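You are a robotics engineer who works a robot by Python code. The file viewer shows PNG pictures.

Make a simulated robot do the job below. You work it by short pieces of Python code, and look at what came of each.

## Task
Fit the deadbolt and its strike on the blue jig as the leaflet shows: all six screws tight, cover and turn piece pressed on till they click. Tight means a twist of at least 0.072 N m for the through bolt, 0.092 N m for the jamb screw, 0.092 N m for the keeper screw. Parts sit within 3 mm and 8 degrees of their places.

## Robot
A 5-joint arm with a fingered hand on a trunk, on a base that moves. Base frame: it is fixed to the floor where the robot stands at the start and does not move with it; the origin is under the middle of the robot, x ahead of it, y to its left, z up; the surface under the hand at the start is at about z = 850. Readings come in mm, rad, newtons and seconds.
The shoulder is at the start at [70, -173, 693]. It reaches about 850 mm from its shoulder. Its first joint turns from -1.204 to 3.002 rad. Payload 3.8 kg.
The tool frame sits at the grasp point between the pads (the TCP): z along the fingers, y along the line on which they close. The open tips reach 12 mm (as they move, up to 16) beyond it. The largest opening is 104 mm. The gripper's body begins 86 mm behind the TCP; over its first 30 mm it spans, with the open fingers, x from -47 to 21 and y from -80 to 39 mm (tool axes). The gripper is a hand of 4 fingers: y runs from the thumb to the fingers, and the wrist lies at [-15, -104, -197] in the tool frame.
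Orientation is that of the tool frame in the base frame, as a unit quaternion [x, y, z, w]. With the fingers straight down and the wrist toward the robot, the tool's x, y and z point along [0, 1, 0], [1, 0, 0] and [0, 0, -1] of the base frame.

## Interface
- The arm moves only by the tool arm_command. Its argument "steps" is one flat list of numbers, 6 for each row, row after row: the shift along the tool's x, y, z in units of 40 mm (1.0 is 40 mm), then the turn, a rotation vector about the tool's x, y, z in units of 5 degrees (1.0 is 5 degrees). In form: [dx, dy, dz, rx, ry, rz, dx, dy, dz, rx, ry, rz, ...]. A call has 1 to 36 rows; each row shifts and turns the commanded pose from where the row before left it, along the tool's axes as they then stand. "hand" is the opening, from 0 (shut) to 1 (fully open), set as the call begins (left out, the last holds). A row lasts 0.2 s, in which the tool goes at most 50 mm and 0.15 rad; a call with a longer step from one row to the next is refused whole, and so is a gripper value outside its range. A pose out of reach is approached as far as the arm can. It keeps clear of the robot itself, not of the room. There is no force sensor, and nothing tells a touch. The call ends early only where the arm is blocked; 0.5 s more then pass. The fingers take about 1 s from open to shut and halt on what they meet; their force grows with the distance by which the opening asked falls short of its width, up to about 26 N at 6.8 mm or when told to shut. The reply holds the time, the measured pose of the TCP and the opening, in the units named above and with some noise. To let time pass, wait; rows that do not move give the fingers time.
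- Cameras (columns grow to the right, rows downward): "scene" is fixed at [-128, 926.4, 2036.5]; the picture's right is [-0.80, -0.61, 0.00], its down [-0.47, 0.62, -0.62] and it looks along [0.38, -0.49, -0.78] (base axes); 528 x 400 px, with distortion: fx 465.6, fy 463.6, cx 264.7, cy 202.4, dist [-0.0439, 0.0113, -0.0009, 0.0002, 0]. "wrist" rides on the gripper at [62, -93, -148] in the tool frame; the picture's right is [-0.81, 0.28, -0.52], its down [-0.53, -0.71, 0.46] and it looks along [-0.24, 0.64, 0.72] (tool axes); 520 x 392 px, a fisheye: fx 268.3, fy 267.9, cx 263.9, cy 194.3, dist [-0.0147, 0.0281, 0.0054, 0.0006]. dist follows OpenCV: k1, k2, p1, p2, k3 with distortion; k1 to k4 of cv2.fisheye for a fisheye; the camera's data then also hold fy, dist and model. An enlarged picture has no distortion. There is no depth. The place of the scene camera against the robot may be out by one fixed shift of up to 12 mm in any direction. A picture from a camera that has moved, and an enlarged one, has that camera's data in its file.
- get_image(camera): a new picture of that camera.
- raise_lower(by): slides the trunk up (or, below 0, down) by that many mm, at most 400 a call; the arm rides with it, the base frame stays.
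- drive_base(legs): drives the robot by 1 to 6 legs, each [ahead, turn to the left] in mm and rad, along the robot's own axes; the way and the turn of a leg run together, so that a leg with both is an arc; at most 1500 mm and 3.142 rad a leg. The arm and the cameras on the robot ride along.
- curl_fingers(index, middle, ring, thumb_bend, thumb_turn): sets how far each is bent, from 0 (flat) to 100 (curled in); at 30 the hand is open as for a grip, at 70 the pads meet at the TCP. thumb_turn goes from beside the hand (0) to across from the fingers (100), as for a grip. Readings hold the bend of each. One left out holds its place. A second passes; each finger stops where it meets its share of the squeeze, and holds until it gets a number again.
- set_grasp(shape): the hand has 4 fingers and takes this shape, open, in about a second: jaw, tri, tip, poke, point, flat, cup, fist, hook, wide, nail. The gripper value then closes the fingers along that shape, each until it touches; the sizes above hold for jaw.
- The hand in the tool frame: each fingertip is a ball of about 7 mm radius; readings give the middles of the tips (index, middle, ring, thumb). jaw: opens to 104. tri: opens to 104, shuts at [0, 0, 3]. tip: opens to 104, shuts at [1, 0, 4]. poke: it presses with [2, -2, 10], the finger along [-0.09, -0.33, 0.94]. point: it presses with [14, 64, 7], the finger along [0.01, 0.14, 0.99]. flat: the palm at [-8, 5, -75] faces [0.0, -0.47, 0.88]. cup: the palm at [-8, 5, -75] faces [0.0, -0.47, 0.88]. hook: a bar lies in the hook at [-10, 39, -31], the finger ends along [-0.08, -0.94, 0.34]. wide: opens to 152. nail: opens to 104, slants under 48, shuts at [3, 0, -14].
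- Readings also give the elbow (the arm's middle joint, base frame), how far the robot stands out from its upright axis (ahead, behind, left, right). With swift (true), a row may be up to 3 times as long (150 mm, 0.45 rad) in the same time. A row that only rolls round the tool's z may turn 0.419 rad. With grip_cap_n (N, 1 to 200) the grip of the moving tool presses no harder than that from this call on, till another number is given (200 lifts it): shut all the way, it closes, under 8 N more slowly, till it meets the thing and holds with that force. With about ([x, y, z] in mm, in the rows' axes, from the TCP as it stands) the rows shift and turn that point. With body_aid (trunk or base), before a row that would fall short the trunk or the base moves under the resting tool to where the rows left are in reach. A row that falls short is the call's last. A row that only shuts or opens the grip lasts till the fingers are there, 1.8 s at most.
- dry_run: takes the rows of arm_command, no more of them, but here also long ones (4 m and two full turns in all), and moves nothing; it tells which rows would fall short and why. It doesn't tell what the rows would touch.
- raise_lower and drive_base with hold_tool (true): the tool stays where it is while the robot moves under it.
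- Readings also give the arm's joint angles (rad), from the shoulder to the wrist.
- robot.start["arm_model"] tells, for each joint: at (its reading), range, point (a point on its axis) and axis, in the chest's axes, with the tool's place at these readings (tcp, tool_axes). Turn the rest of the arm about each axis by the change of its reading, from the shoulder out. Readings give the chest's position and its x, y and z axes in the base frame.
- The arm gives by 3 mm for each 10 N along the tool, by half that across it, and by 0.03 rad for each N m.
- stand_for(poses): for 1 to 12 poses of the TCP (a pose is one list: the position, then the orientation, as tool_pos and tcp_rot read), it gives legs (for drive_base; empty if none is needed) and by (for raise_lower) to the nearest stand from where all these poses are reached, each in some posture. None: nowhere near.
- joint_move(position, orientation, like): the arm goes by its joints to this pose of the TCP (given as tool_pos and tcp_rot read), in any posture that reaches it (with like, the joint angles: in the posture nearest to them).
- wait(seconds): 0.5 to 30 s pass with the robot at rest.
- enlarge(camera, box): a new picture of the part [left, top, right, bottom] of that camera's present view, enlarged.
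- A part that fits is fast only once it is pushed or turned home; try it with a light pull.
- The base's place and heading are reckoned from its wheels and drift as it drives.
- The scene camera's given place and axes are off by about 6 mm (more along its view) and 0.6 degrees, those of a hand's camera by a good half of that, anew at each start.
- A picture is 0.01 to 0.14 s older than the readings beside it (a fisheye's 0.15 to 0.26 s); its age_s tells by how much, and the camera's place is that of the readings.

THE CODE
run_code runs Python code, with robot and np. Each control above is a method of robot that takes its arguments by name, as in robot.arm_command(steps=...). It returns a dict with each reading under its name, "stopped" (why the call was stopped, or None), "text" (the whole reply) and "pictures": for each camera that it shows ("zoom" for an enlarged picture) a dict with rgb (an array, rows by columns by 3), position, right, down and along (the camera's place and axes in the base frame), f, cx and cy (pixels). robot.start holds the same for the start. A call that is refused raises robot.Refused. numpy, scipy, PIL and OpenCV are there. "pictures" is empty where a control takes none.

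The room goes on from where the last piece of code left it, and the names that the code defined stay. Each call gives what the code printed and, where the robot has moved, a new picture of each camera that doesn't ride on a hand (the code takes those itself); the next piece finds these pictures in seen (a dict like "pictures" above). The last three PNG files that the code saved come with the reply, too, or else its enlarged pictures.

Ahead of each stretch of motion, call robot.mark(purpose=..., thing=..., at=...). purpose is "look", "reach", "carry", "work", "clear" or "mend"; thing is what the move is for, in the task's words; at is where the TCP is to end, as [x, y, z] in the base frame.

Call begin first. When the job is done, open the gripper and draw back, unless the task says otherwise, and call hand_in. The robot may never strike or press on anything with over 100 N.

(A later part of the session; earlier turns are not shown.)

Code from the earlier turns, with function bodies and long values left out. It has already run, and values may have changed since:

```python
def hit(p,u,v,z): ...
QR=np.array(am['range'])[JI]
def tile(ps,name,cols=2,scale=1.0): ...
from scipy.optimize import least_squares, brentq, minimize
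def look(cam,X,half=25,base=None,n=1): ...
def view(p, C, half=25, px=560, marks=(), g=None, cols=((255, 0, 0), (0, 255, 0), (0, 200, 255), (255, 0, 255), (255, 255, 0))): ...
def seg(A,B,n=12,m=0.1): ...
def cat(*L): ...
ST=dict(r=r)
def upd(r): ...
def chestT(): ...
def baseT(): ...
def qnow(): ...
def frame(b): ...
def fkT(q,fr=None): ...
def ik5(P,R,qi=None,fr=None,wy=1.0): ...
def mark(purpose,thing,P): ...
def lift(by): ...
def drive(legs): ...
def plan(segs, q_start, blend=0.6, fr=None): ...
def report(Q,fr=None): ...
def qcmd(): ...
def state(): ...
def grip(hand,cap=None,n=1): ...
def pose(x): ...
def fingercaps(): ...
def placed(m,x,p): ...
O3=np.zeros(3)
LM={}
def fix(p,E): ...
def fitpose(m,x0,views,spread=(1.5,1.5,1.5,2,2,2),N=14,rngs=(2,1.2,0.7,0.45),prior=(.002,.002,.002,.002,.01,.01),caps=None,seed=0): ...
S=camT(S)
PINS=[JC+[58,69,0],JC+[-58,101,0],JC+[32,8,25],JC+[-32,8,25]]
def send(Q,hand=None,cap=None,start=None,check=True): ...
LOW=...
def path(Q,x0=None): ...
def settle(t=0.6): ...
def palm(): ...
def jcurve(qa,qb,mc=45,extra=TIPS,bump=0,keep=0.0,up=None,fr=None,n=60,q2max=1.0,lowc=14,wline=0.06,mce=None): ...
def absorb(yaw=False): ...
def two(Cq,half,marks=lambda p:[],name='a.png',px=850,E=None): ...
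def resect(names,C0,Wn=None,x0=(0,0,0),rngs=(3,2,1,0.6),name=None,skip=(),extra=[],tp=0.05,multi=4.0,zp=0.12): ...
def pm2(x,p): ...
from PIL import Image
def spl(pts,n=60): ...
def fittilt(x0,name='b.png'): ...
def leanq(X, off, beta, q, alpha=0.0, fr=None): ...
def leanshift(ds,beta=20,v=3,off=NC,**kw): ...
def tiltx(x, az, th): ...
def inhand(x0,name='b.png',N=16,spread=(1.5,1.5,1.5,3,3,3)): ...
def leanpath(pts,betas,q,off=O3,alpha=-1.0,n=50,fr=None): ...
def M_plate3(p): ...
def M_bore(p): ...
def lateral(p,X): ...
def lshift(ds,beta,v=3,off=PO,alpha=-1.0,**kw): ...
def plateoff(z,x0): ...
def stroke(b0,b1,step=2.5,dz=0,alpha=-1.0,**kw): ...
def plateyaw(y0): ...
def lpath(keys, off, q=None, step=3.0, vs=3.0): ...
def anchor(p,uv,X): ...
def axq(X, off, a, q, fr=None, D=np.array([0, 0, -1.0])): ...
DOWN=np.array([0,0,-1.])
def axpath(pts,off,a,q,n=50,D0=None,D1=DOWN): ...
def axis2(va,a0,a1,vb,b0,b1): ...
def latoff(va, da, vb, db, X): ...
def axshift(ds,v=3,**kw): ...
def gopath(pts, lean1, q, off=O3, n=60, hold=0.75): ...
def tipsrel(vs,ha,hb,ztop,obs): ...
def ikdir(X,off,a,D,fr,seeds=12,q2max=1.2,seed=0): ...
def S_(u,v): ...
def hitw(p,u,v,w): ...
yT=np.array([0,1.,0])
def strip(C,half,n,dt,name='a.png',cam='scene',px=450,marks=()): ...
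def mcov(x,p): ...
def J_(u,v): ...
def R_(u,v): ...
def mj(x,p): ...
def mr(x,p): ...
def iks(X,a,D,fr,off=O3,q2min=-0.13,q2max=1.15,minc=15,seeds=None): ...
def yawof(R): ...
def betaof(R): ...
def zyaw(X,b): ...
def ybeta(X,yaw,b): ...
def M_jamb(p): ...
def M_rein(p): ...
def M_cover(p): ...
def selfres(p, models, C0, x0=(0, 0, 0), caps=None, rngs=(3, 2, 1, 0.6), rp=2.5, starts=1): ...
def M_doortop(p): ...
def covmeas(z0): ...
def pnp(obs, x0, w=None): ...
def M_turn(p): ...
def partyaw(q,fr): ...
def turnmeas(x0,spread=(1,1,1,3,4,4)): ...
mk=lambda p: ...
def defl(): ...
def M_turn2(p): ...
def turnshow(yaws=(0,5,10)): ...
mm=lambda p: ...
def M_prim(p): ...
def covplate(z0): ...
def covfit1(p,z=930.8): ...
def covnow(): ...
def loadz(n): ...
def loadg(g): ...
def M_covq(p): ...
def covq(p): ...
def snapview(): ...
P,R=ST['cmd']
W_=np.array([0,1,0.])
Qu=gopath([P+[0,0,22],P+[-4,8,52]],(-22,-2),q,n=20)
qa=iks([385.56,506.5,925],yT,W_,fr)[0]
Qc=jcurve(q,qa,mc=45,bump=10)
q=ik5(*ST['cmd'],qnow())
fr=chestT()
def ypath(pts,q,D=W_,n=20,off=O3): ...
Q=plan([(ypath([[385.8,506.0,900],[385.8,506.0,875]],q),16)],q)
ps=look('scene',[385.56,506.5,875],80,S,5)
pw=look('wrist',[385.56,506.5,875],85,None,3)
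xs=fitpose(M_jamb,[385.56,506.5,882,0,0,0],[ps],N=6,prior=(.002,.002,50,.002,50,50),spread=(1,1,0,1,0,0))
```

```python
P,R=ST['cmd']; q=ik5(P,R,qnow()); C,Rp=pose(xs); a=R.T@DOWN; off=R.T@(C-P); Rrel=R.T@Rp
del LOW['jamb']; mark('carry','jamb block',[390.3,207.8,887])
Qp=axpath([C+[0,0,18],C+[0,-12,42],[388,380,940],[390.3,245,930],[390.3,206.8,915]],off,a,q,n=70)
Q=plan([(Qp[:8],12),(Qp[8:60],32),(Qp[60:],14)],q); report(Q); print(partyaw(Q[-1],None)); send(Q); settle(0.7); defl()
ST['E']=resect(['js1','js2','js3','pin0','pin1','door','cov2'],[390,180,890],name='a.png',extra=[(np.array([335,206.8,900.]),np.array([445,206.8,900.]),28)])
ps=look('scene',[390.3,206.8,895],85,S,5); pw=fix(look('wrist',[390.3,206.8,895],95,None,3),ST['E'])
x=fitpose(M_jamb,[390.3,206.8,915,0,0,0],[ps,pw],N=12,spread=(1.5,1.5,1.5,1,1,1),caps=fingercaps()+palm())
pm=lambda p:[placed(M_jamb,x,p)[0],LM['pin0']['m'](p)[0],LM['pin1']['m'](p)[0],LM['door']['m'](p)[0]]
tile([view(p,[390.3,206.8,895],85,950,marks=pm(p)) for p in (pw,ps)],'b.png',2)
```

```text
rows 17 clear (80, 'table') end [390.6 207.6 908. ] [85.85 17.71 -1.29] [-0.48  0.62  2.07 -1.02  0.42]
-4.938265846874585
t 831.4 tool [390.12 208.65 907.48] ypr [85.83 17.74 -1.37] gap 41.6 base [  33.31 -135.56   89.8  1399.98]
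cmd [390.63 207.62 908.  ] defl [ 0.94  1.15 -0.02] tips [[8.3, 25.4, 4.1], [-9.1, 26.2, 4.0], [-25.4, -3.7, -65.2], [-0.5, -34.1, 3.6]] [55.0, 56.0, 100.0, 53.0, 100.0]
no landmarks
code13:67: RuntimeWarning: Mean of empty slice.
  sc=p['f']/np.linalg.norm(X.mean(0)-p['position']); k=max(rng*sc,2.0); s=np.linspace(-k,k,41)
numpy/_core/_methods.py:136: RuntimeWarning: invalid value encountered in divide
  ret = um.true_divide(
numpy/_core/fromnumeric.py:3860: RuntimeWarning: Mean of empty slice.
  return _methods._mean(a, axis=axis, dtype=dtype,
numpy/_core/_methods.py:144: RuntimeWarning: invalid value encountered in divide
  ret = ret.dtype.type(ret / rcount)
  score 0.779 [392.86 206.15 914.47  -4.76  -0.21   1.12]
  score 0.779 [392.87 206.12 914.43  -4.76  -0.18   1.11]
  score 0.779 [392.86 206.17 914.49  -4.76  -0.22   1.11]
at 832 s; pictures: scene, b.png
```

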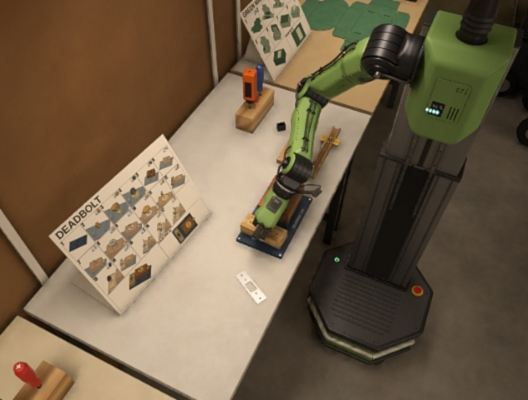

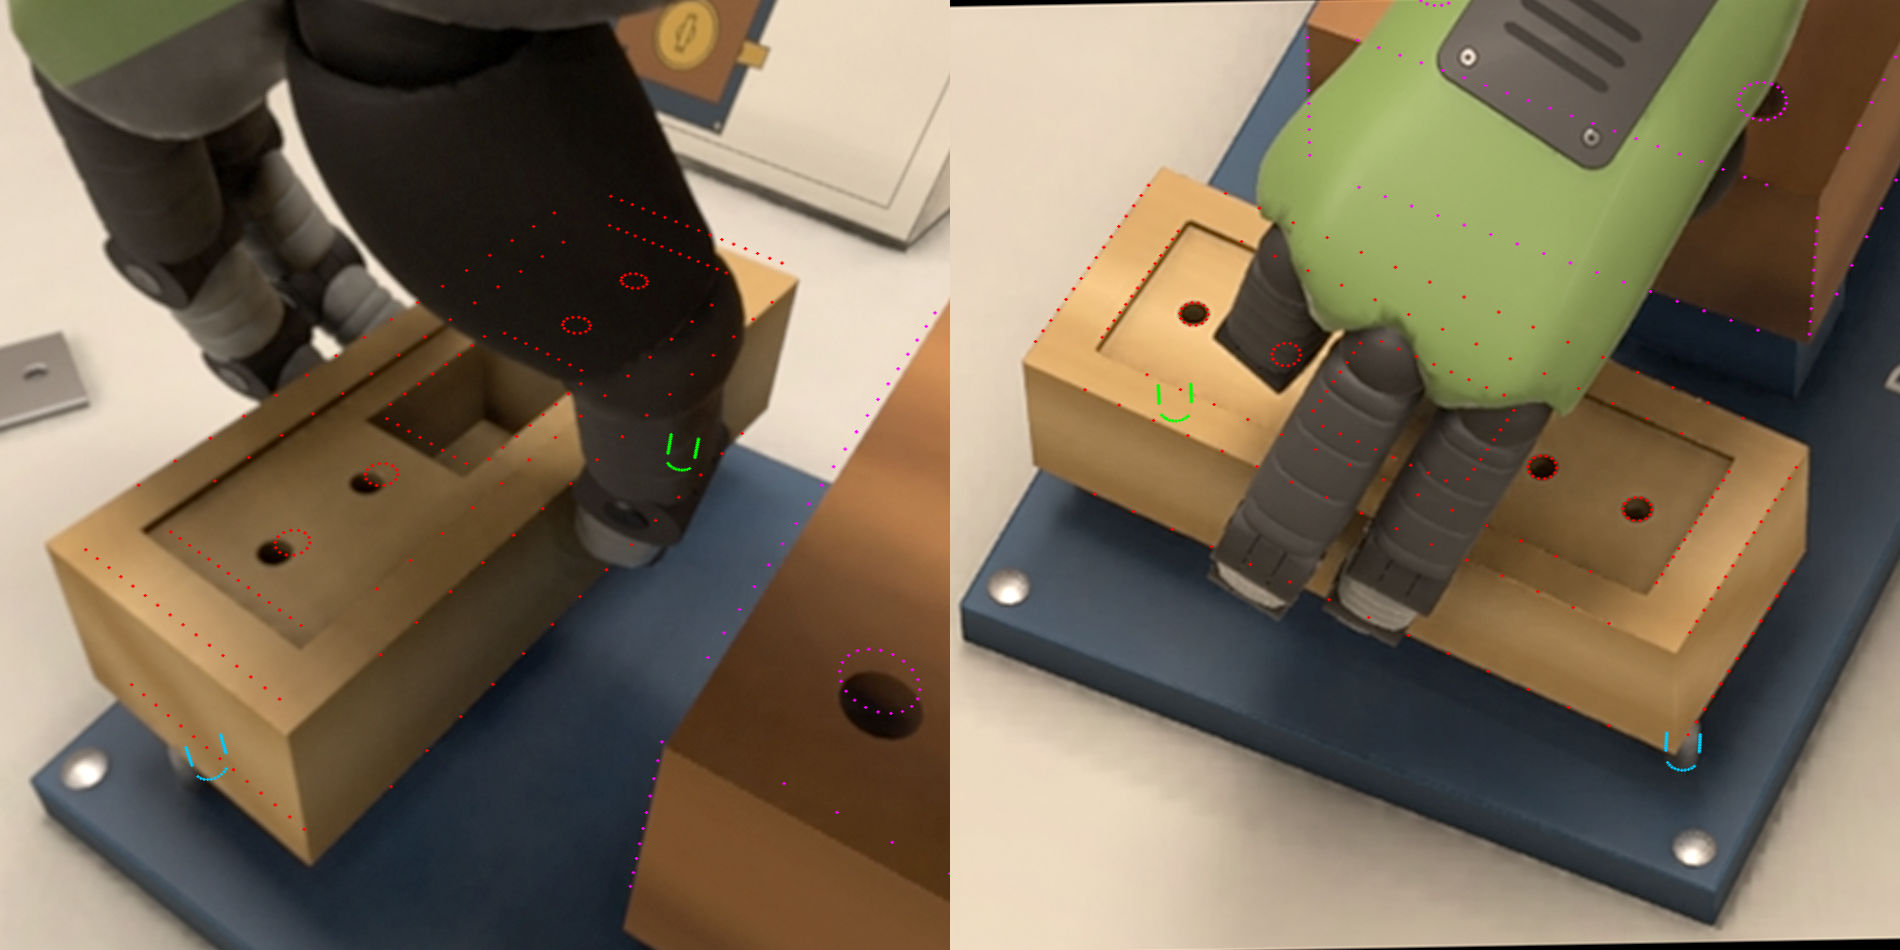

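```python
pj_=look('scene',[390.3,236,860],90,S,5)
v=view(pj_,[390.3,236,860],90,1500); Image.fromarray(v['rgb']).save('a.png'); VJ=v
```

```text
at 832 s; pictures: a.png
```

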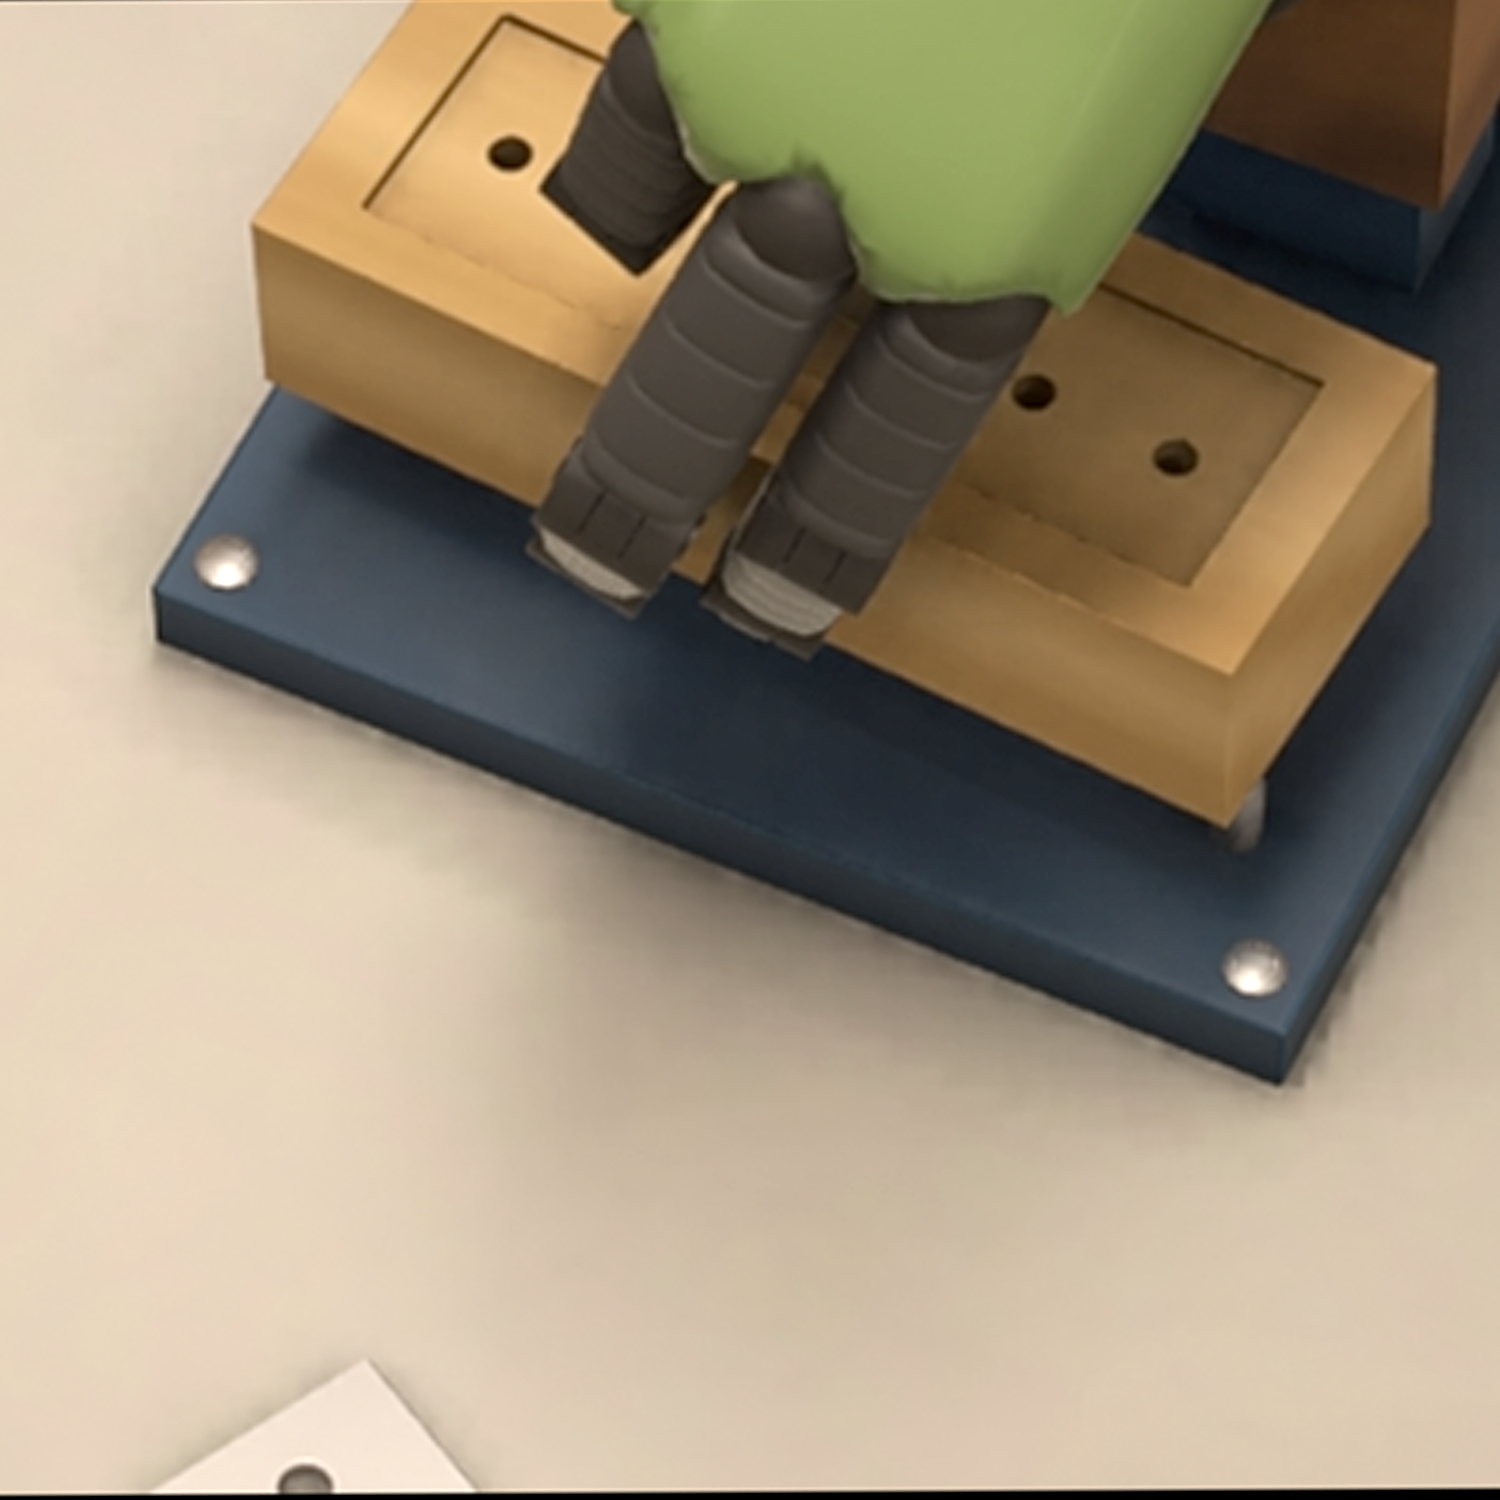

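```python
print(hit(VJ,156,590,862),hit(VJ,1287,1036,862),hit(VJ,1281,1085,850),hit(VJ,226,562,862.3),hit(VJ,1255,967,862.3))
JG=dict(v0=315.3,v1=465.3,w1=246.8)
def M_jig(p):
    v0,v1,w1=JG['v0'],JG['v1'],JG['w1']
    o=[seg([v0,w1,862],[v1,w1,862],24),seg([v0,150,862],[v0,w1,862],18),seg([v1,150,862],[v1,w1,862],18),LM['js2']['m'](p),LM['js3']['m'](p)]
    return cat(*o)
def blockcaps(x):
    C,Rp=pose(x); return [(C+Rp@[-58,s*9,-16],C+Rp@[58,s*9,-16],21) for s in (-1,1)]
def jambmeas(x0,e0=(0,0,0),show=True):
    ps=look('scene',[390.3,206.8,890],85,S,5); pw=look('wrist',[385,200,885],105,None,3)
    pwf,E=selfres(pw,[M_jig,M_doortop],[390,200,880],e0,caps=fingercaps()+palm()[:2]+blockcaps(x0),starts=8); ST['E']=E
    x=fitpose(M_jamb,x0,[ps,pwf],N=10,spread=(1,1,1,1,1,1),caps=fingercaps()+palm()[:2])
    pm=lambda p:[ST['mod'](p)[0],LM['pin0']['m'](p)[0],LM['pin1']['m'](p)[0],M_doortop(p)[0],M_jig(p)[0]]
    if show: tile([view(p,[390.3,206.8,890],88,950,marks=pm(p)) for p in (pwf,ps)],'a.png',2)
    C,Rp=pose(x); print('holes',[(C+Rp@[s*58,-s*16,-32]-np.r_[PINS[i][:2],874]).round(2) for i,s in enumerate((1,-1))]); return x,pwf,ps
x,pwf,ps=jambmeas([392.9,206.2,914.5,-4.8,0,1],(-3,-1,0))
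```

```text
[464.487 246.925 862.   ] [315.152 246.763 862.   ] [315.644 246.268 850.   ] [458.576 239.824 862.3  ] [322.401 239.742 862.3  ]
selfres [-3.01 -0.96 -0.15  0.04  0.02  0.01] score 0.83 n 126
  score 0.749 [392.4  207.01 915.55  -4.86  -0.54   1.14]
  score 0.749 [392.41 207.01 915.55  -4.85  -0.54   1.15]
  score 0.749 [392.42 207.   915.54  -4.87  -0.52   1.16]
holes [array([-0.11, -4.96,  8.63]), array([ 3.04,  4.77, 10.49])]
at 832 s; pictures: a.png
```

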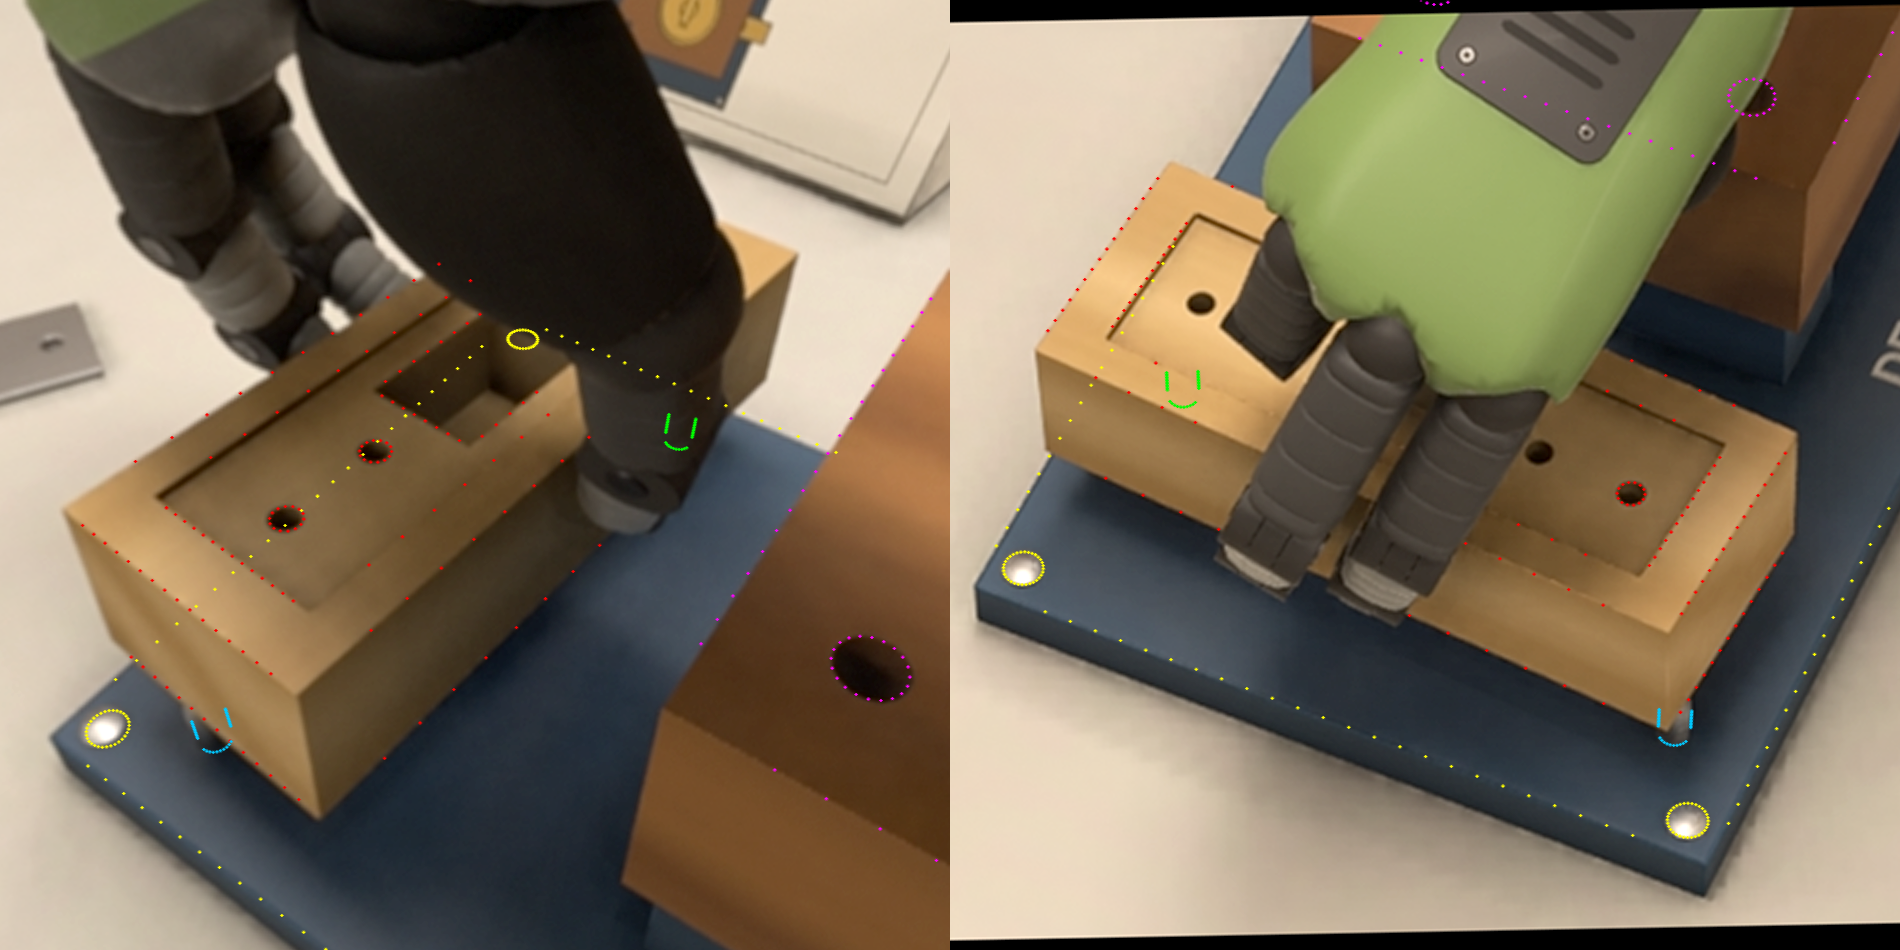

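```python
absorb(); P,R=ST['cmd']; q=ik5(P,R,qnow()); C,Rp=pose(x); Rrel=R.T@Rp; off=R.T@(C+Rp@[0,0,-32]-P); a=R.T@(Rp@DOWN)
def partq(X,yaw,q,fr=None,wt=1.0):
    # part point `off` at X, part yaw exact, least tilt
    def f(q_):
        P_,R_=fkT(q_,fr); M=R_@Rrel; y=np.degrees(np.arctan2(M[1,0]-M[0,1],M[0,0]+M[1,1]))
        return np.r_[(P_+R_@off-X)*10,((y-yaw+180)%360-180)*10,np.degrees(M[0,2])*0.3,np.degrees(M[1,2])*0.3*wt]
    return least_squares(f,q,bounds=(QR[:,0]+0.01,QR[:,1]-0.01)).x
def parttilt(q,fr=None): M=fkT(q,fr)[1]@Rrel; return np.degrees(M[:2,2]).round(2)
b=baseT()
for dh in (0,30,60):
    fr=frame(b+[0,0,0,dh]); print(dh,[(z,parttilt(partq(np.array([390.3,206.8,z]),0,q,fr),fr)) for z in (877,870,862)])
```

```text
0 [(877, array([-0.12, -0.1 ])), (870, array([0.06, 0.05])), (862, array([0.27, 0.2 ]))]
30 [(877, array([0.65, 0.45])), (870, array([0.82, 0.55])), (862, array([1.01, 0.66]))]
60 [(877, array([1.36, 0.83])), (870, array([1.51, 0.9 ])), (862, array([1.69, 0.97]))]
at 832 s; pictures: none, as the robot has not moved
```

```python
def partmove(X1,yaw1,n=5,**kw):
    P,R=ST['cmd']; q=ik5(P,R,qnow()); q1=partq(np.asarray(X1,float),yaw1,q)
    X0=P+R@off; Q=[]
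    for t in np.linspace(0,1,n+1)[1:]:
        qi=q+(q1-q)*t; Ri=fkT(qi)[1]; Q.append(axq(X0+(np.asarray(X1)-X0)*t,off,a,qi,D=Ri@a))
    print('tilt',parttilt(q1)); return send(np.array(Q),**kw)
partmove([390.3,206.8,877],0); settle(0.7); defl()
x,pwf,ps=jambmeas([390.3,206.8,909,0,0,0])
```

```text
tilt [-0.12 -0.1 ]
t 833.6 tool [391.56 209.41 902.03] ypr [90.52 19.04  0.94] gap 41.6 base [  36.29 -134.29   89.8  1400.13]
cmd [391.49 208.51 901.65] defl [-0.09  1.14  0.58] tips [[7.7, 26.1, 3.7], [-9.1, 26.2, 4.0], [-25.4, -3.7, -65.2], [-0.5, -34.1, 3.6]] [55.0, 56.0, 100.0, 53.0, 100.0]
selfres [ 1.77 -1.24  0.87 -0.   -0.    0.3 ] score 0.76 n 95
  score 0.760 [389.75 207.73 909.06  -0.41   0.24  -0.95]
  score 0.760 [389.73 207.74 909.09  -0.36   0.32  -1.01]
  score 0.760 [389.75 207.72 909.06  -0.39   0.34  -0.97]
holes [array([-0.14,  0.64,  3.95]), array([0.1 , 1.48, 2.17])]
at 834 s; pictures: scene, a.png
```

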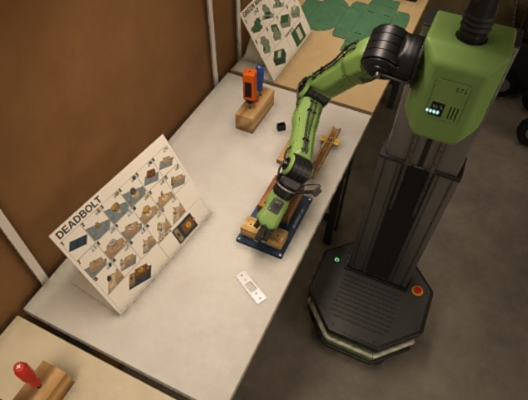

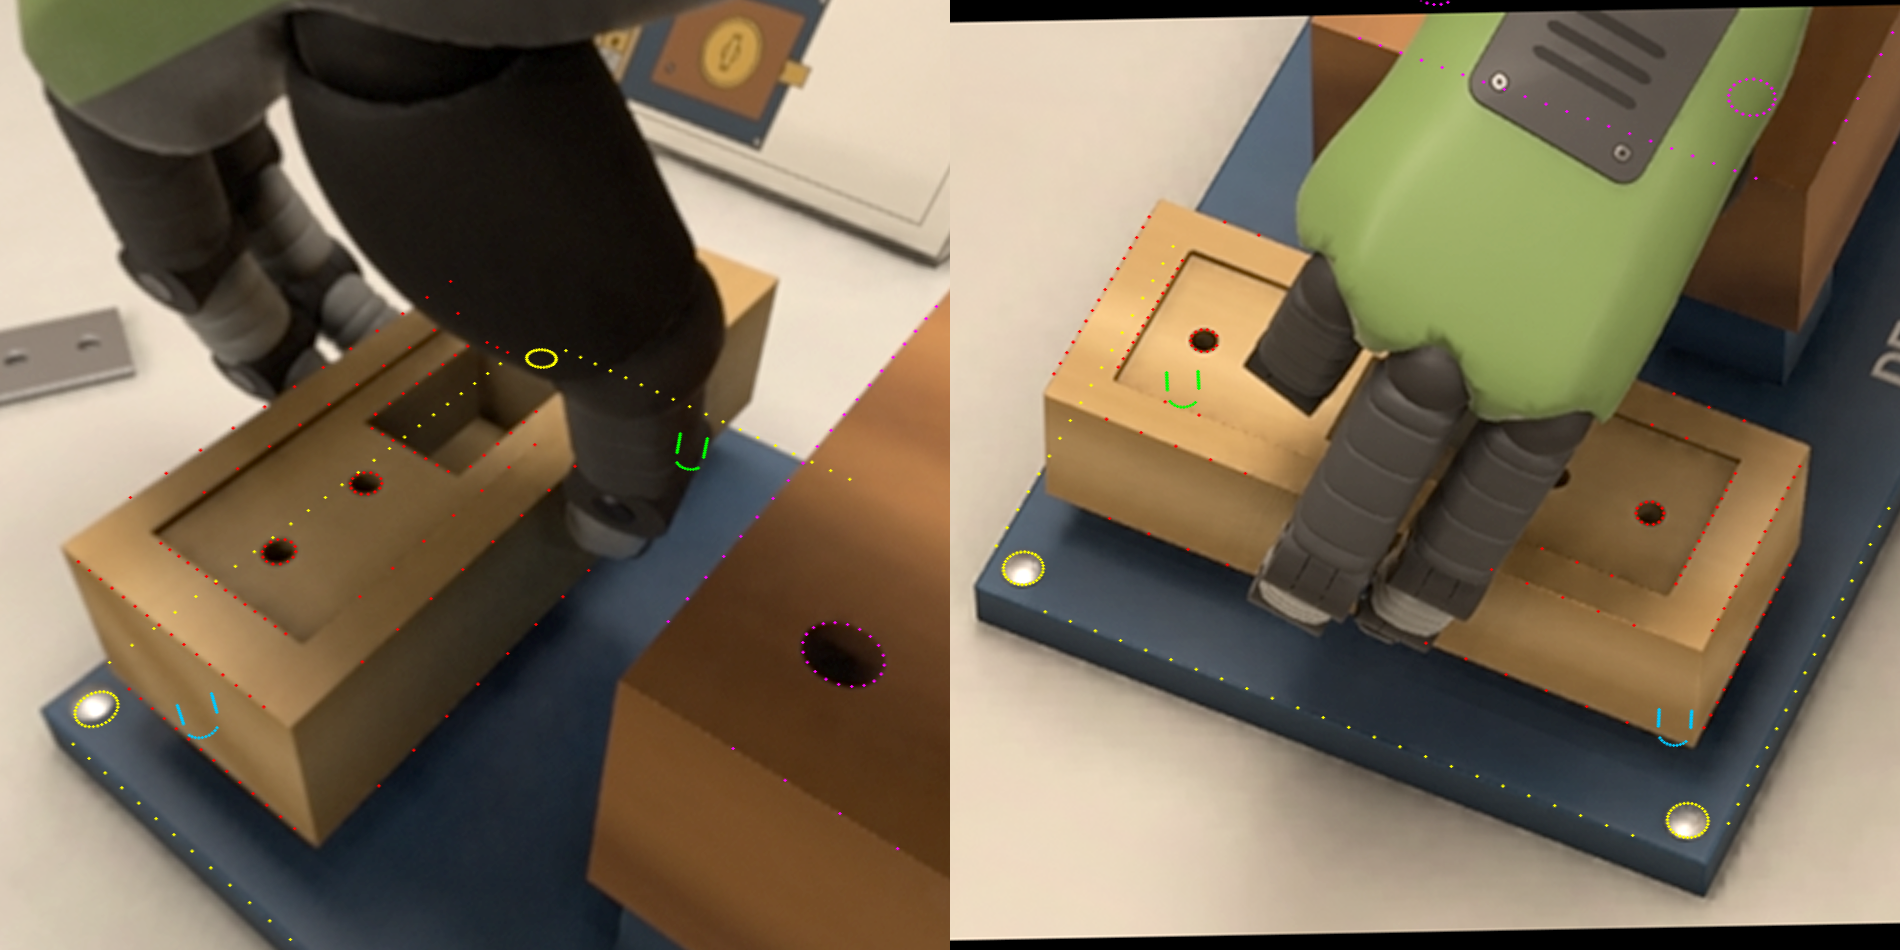

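```python
def setpart(x,o=(0,0,0)):
    global Rrel,off,a
    P,R=ST['cmd']; C,Rp=pose(x); Rrel=R.T@Rp; off=R.T@(C+Rp@np.array(o,float)-P); a=R.T@(Rp@DOWN)
setpart(x,(0,0,-32))
partmove([390.3,206.8,875.3],0,n=3); settle(0.7); defl()
x,pwf,ps=jambmeas([390.3,206.8,907.3,0,0,-0.8],ST['E'][1][:3])
```

```text
tilt [-0.72 -0.61]
t 835.2 tool [391.46 208.41 900.63] ypr [90.98 18.75  1.49] gap 41.6 base [  36.31 -134.19   89.8  1400.13]
cmd [391.6  207.3  899.89] defl [-0.24  1.13  0.85] tips [[7.7, 26.1, 3.7], [-9.1, 26.2, 4.0], [-25.4, -3.7, -65.2], [-0.5, -34.1, 3.6]] [55.0, 56.0, 100.0, 53.0, 100.0]
selfres [ 0.34  1.43 -1.32 -0.01 -0.02  0.27] score 0.76 n 94
  score 0.754 [390.35 206.64 906.6    0.17   0.6   -0.92]
  score 0.754 [390.36 206.63 906.59   0.17   0.61  -0.91]
  score 0.754 [390.37 206.63 906.59   0.17   0.62  -0.92]
holes [array([0.61, 0.33, 1.37]), array([ 0.53,  0.01, -0.16])]
at 836 s; pictures: scene, a.png
```

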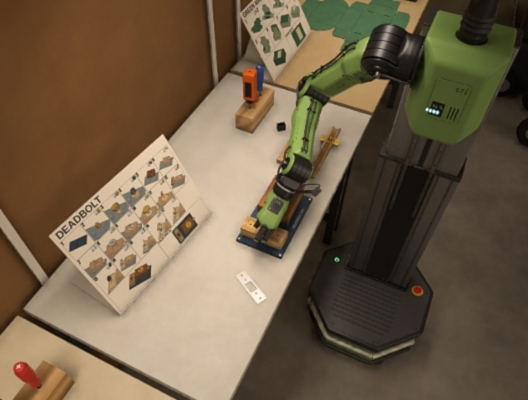

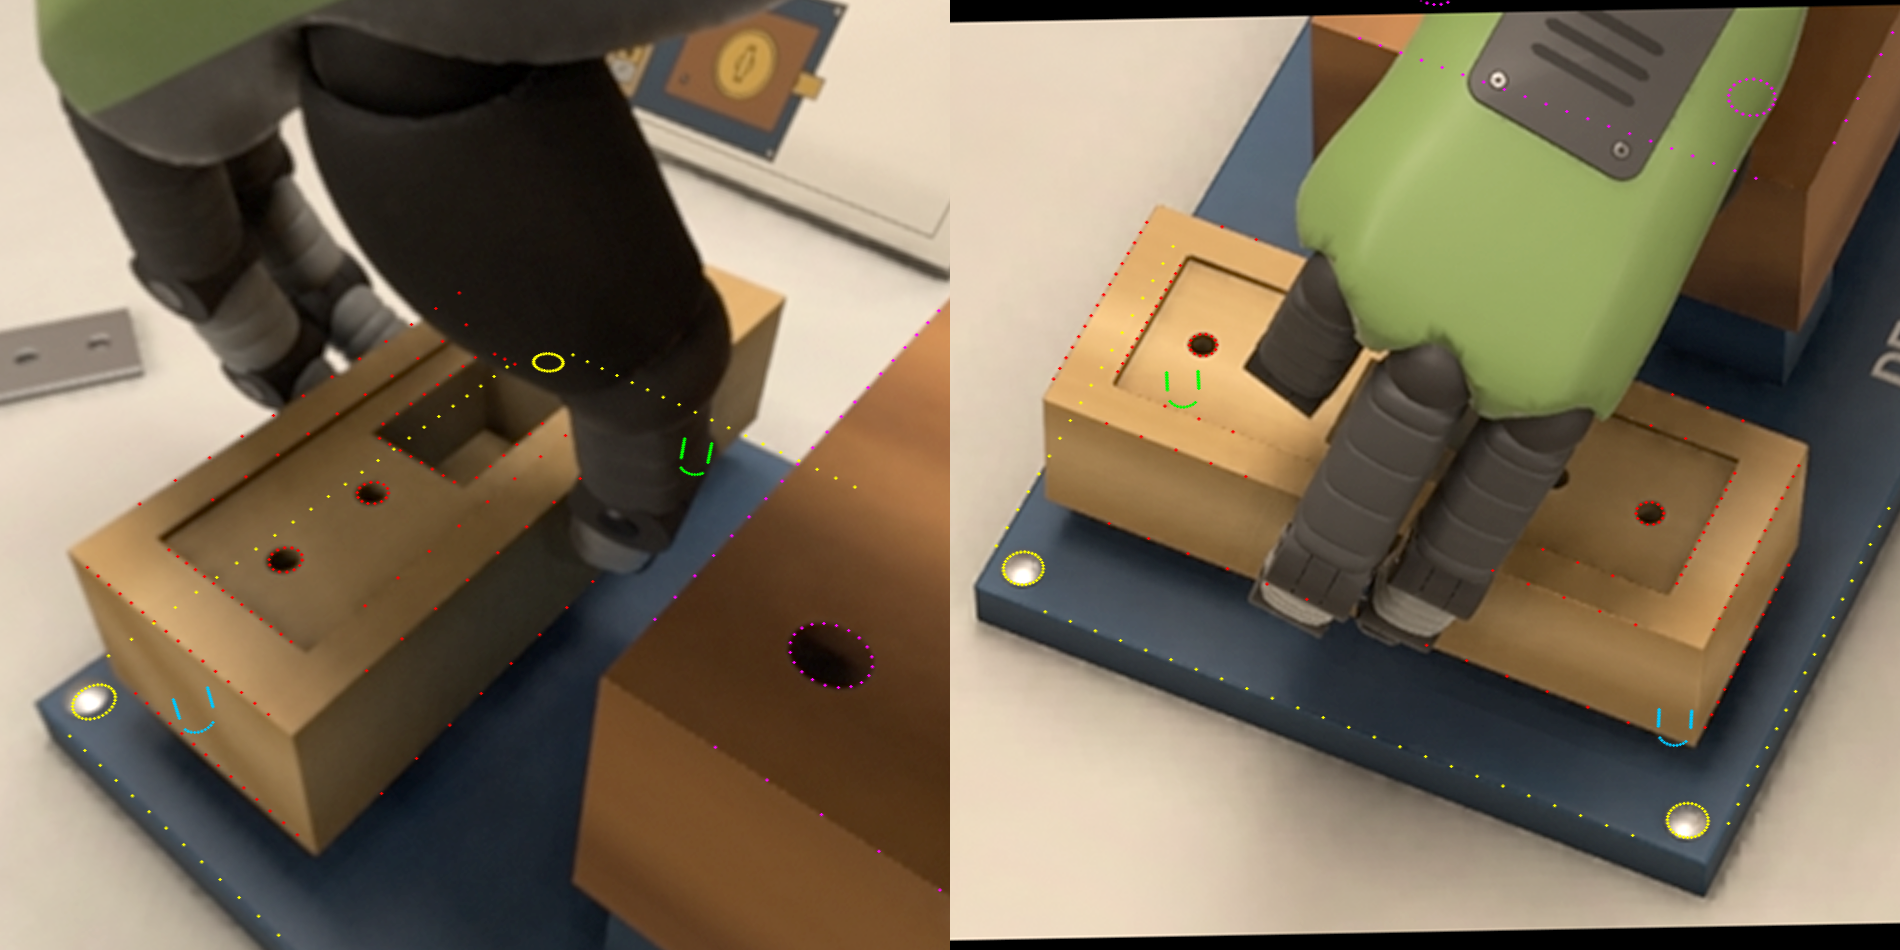

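```python
setpart(x,(0,0,-32))
partmove([390.4,206.85,868.5],0,n=4); settle(0.6); defl()
x,pwf,ps=jambmeas([390.3,206.8,900.5,0,0.4,-0.7],ST['E'][1][:3])
```

```text
tilt [-0.62 -0.5 ]
t 837.1 tool [392.17 209.39 893.93] ypr [90.97 18.5   1.29] gap 41.4 base [  35.85 -133.38   89.8  1400.53]
cmd [391.27 207.22 893.78] defl [ 0.8   2.19 -0.05] tips [[7.7, 26.1, 3.7], [-9.1, 26.2, 4.0], [-25.4, -3.7, -65.2], [-1.9, -32.7, 3.5]] [55.0, 56.0, 100.0, 53.0, 100.0]
selfres [ 0.52 -1.13 -0.68 -0.01  0.01  0.32] score 0.74 n 91
  score 0.722 [390.94 206.94 901.87   0.28   0.55   2.65]
  score 0.721 [390.94 206.93 901.92   0.34   0.48   2.64]
  score 0.720 [390.93 206.94 901.94   0.34   0.49   2.65]
holes [array([-0.83,  0.75, -6.93]), array([-0.86,  0.13, -1.26])]
at 838 s; pictures: scene, a.png
```

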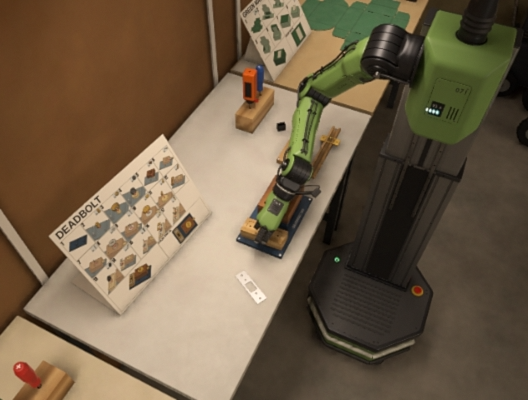

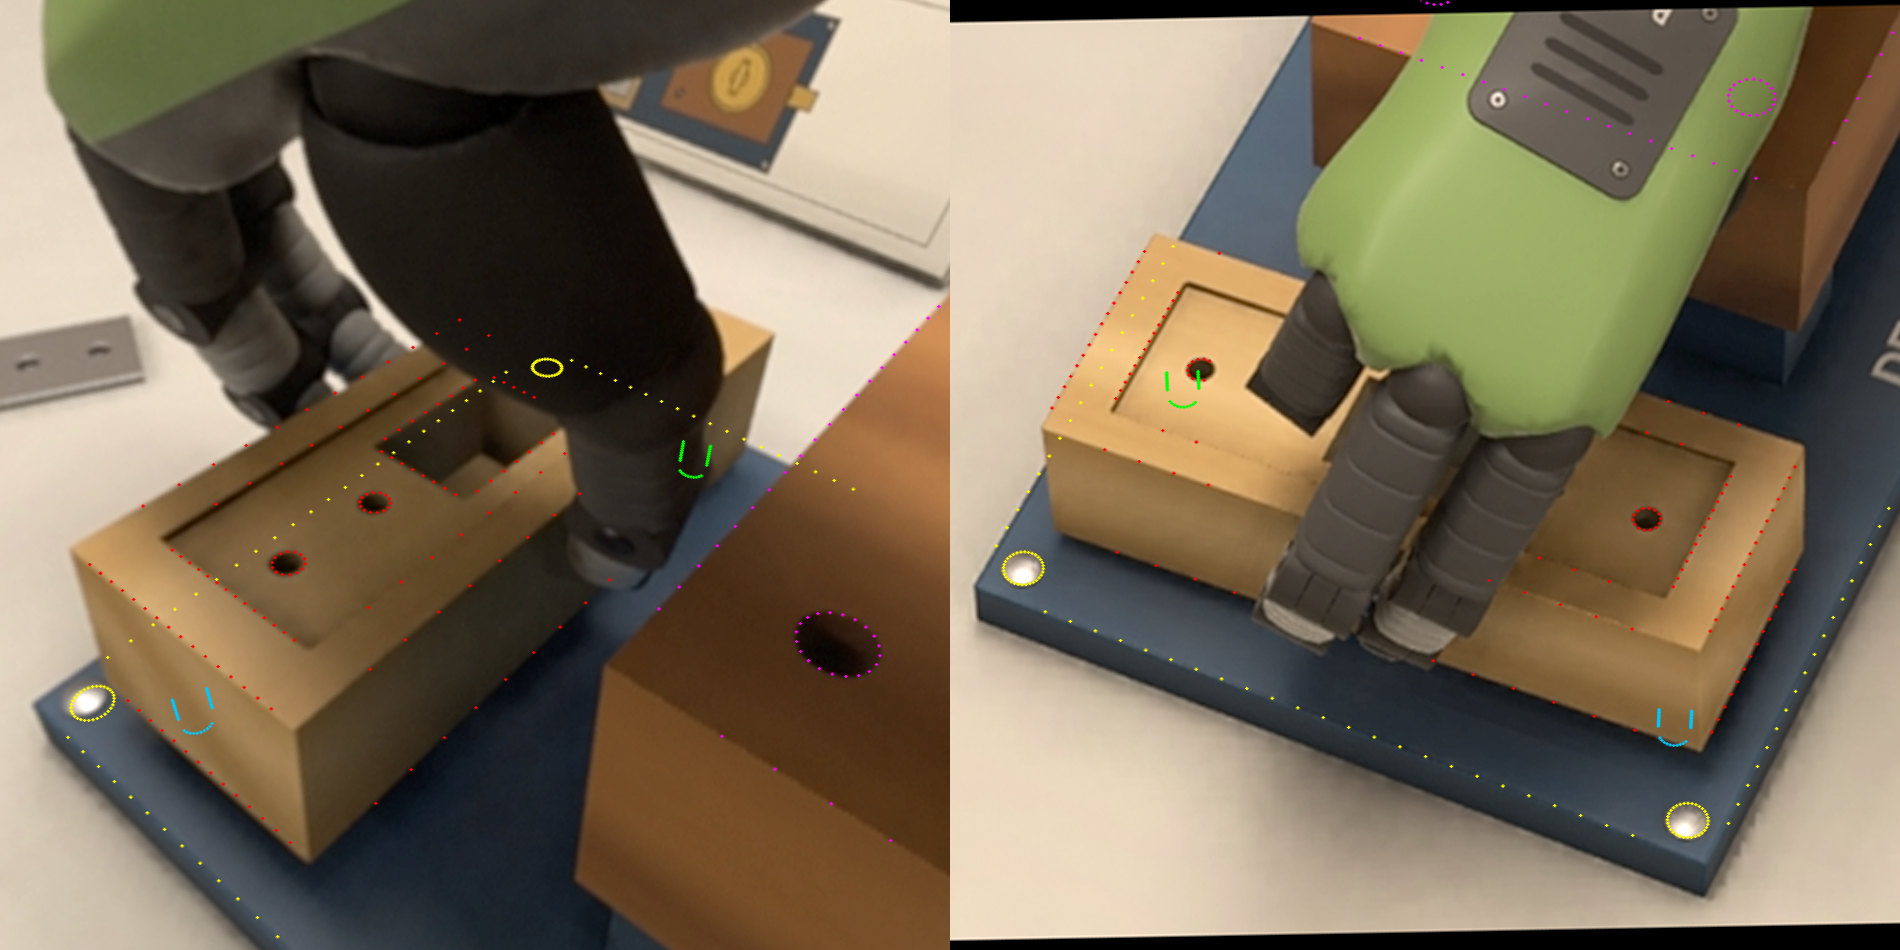

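```python
axshift([[0.9,-0.3,0]],v=0.5); settle(0.7); defl()
x,pwf,ps=jambmeas([391,206.8,901,0.2,0.4,1.5],ST['E'][1][:3])
```

```text
t 838.3 tool [392.48 209.43 893.43] ypr [90.97 18.41  1.52] gap 41.4 base [  35.66 -133.34   89.81 1400.53]
cmd [392.17 206.92 893.78] defl [ 0.23  2.63 -0.25] tips [[7.7, 26.1, 3.7], [-9.1, 26.2, 4.0], [-25.4, -3.7, -65.2], [-1.9, -32.7, 3.5]] [55.0, 56.0, 100.0, 53.0, 100.0]
selfres [ 0.5  -1.02 -0.4  -0.01 -0.01  0.35] score 0.77 n 95
  score 0.734 [391.22 206.96 901.38   0.4    0.38   2.91]
  score 0.734 [391.21 206.95 901.36   0.43   0.34   2.88]
  score 0.733 [391.23 206.91 901.34   0.43   0.38   2.94]
holes [array([-0.68,  0.79, -7.64]), array([-0.74, -0.05, -1.53])]
at 839 s; pictures: scene, a.png
```

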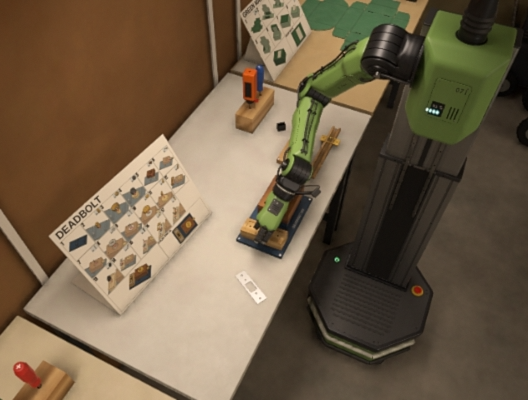

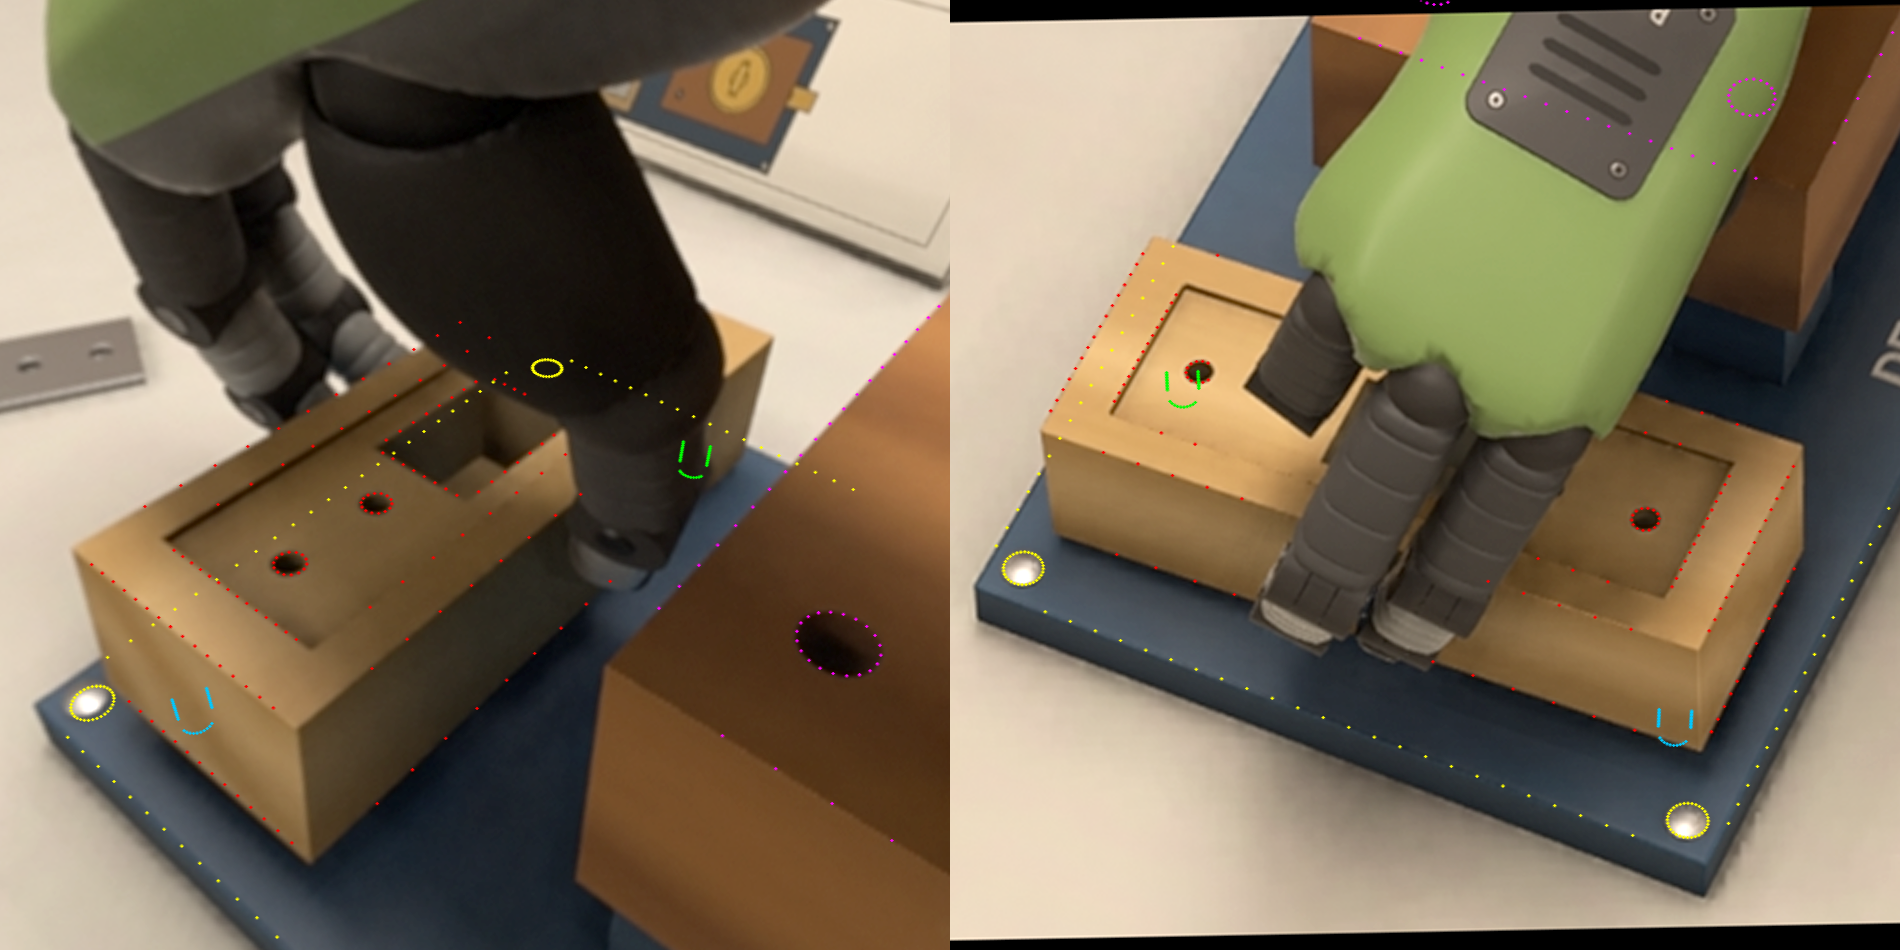

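```python
P,R=ST['cmd']; X=P+R@off
partmove(X+[0.2,0.7,0.5],-0.6,n=3); settle(0.7); defl()
x,pwf,ps=jambmeas([391,207.2,901,0.0,0.4,1.5],ST['E'][1][:3])
```

```text
tilt [-0.5 -0.4]
t 840.4 tool [392.5  209.02 894.23] ypr [90.5  18.29  1.34] gap 41.4 base [  35.42 -132.99   89.81 1400.53]
cmd [392.43 207.65 894.28] defl [ 0.17  1.35 -0.04] tips [[7.7, 26.1, 3.7], [-9.1, 26.2, 4.0], [-25.4, -3.7, -65.2], [1.0, -32.9, 3.1]] [55.0, 56.0, 100.0, 53.0, 100.0]
selfres [ 1.02 -1.3  -0.55 -0.01 -0.02  0.19] score 0.76 n 94
  score 0.750 [390.44 206.46 901.84  -0.24   0.8    0.16]
  score 0.750 [390.47 206.5  901.76  -0.33   0.57   0.21]
  score 0.750 [390.44 206.46 901.83  -0.26   0.81   0.2 ]
holes [array([-0.02, -0.13, -4.55]), array([ 0.12,  0.34, -3.77])]
at 841 s; pictures: scene, a.png
```

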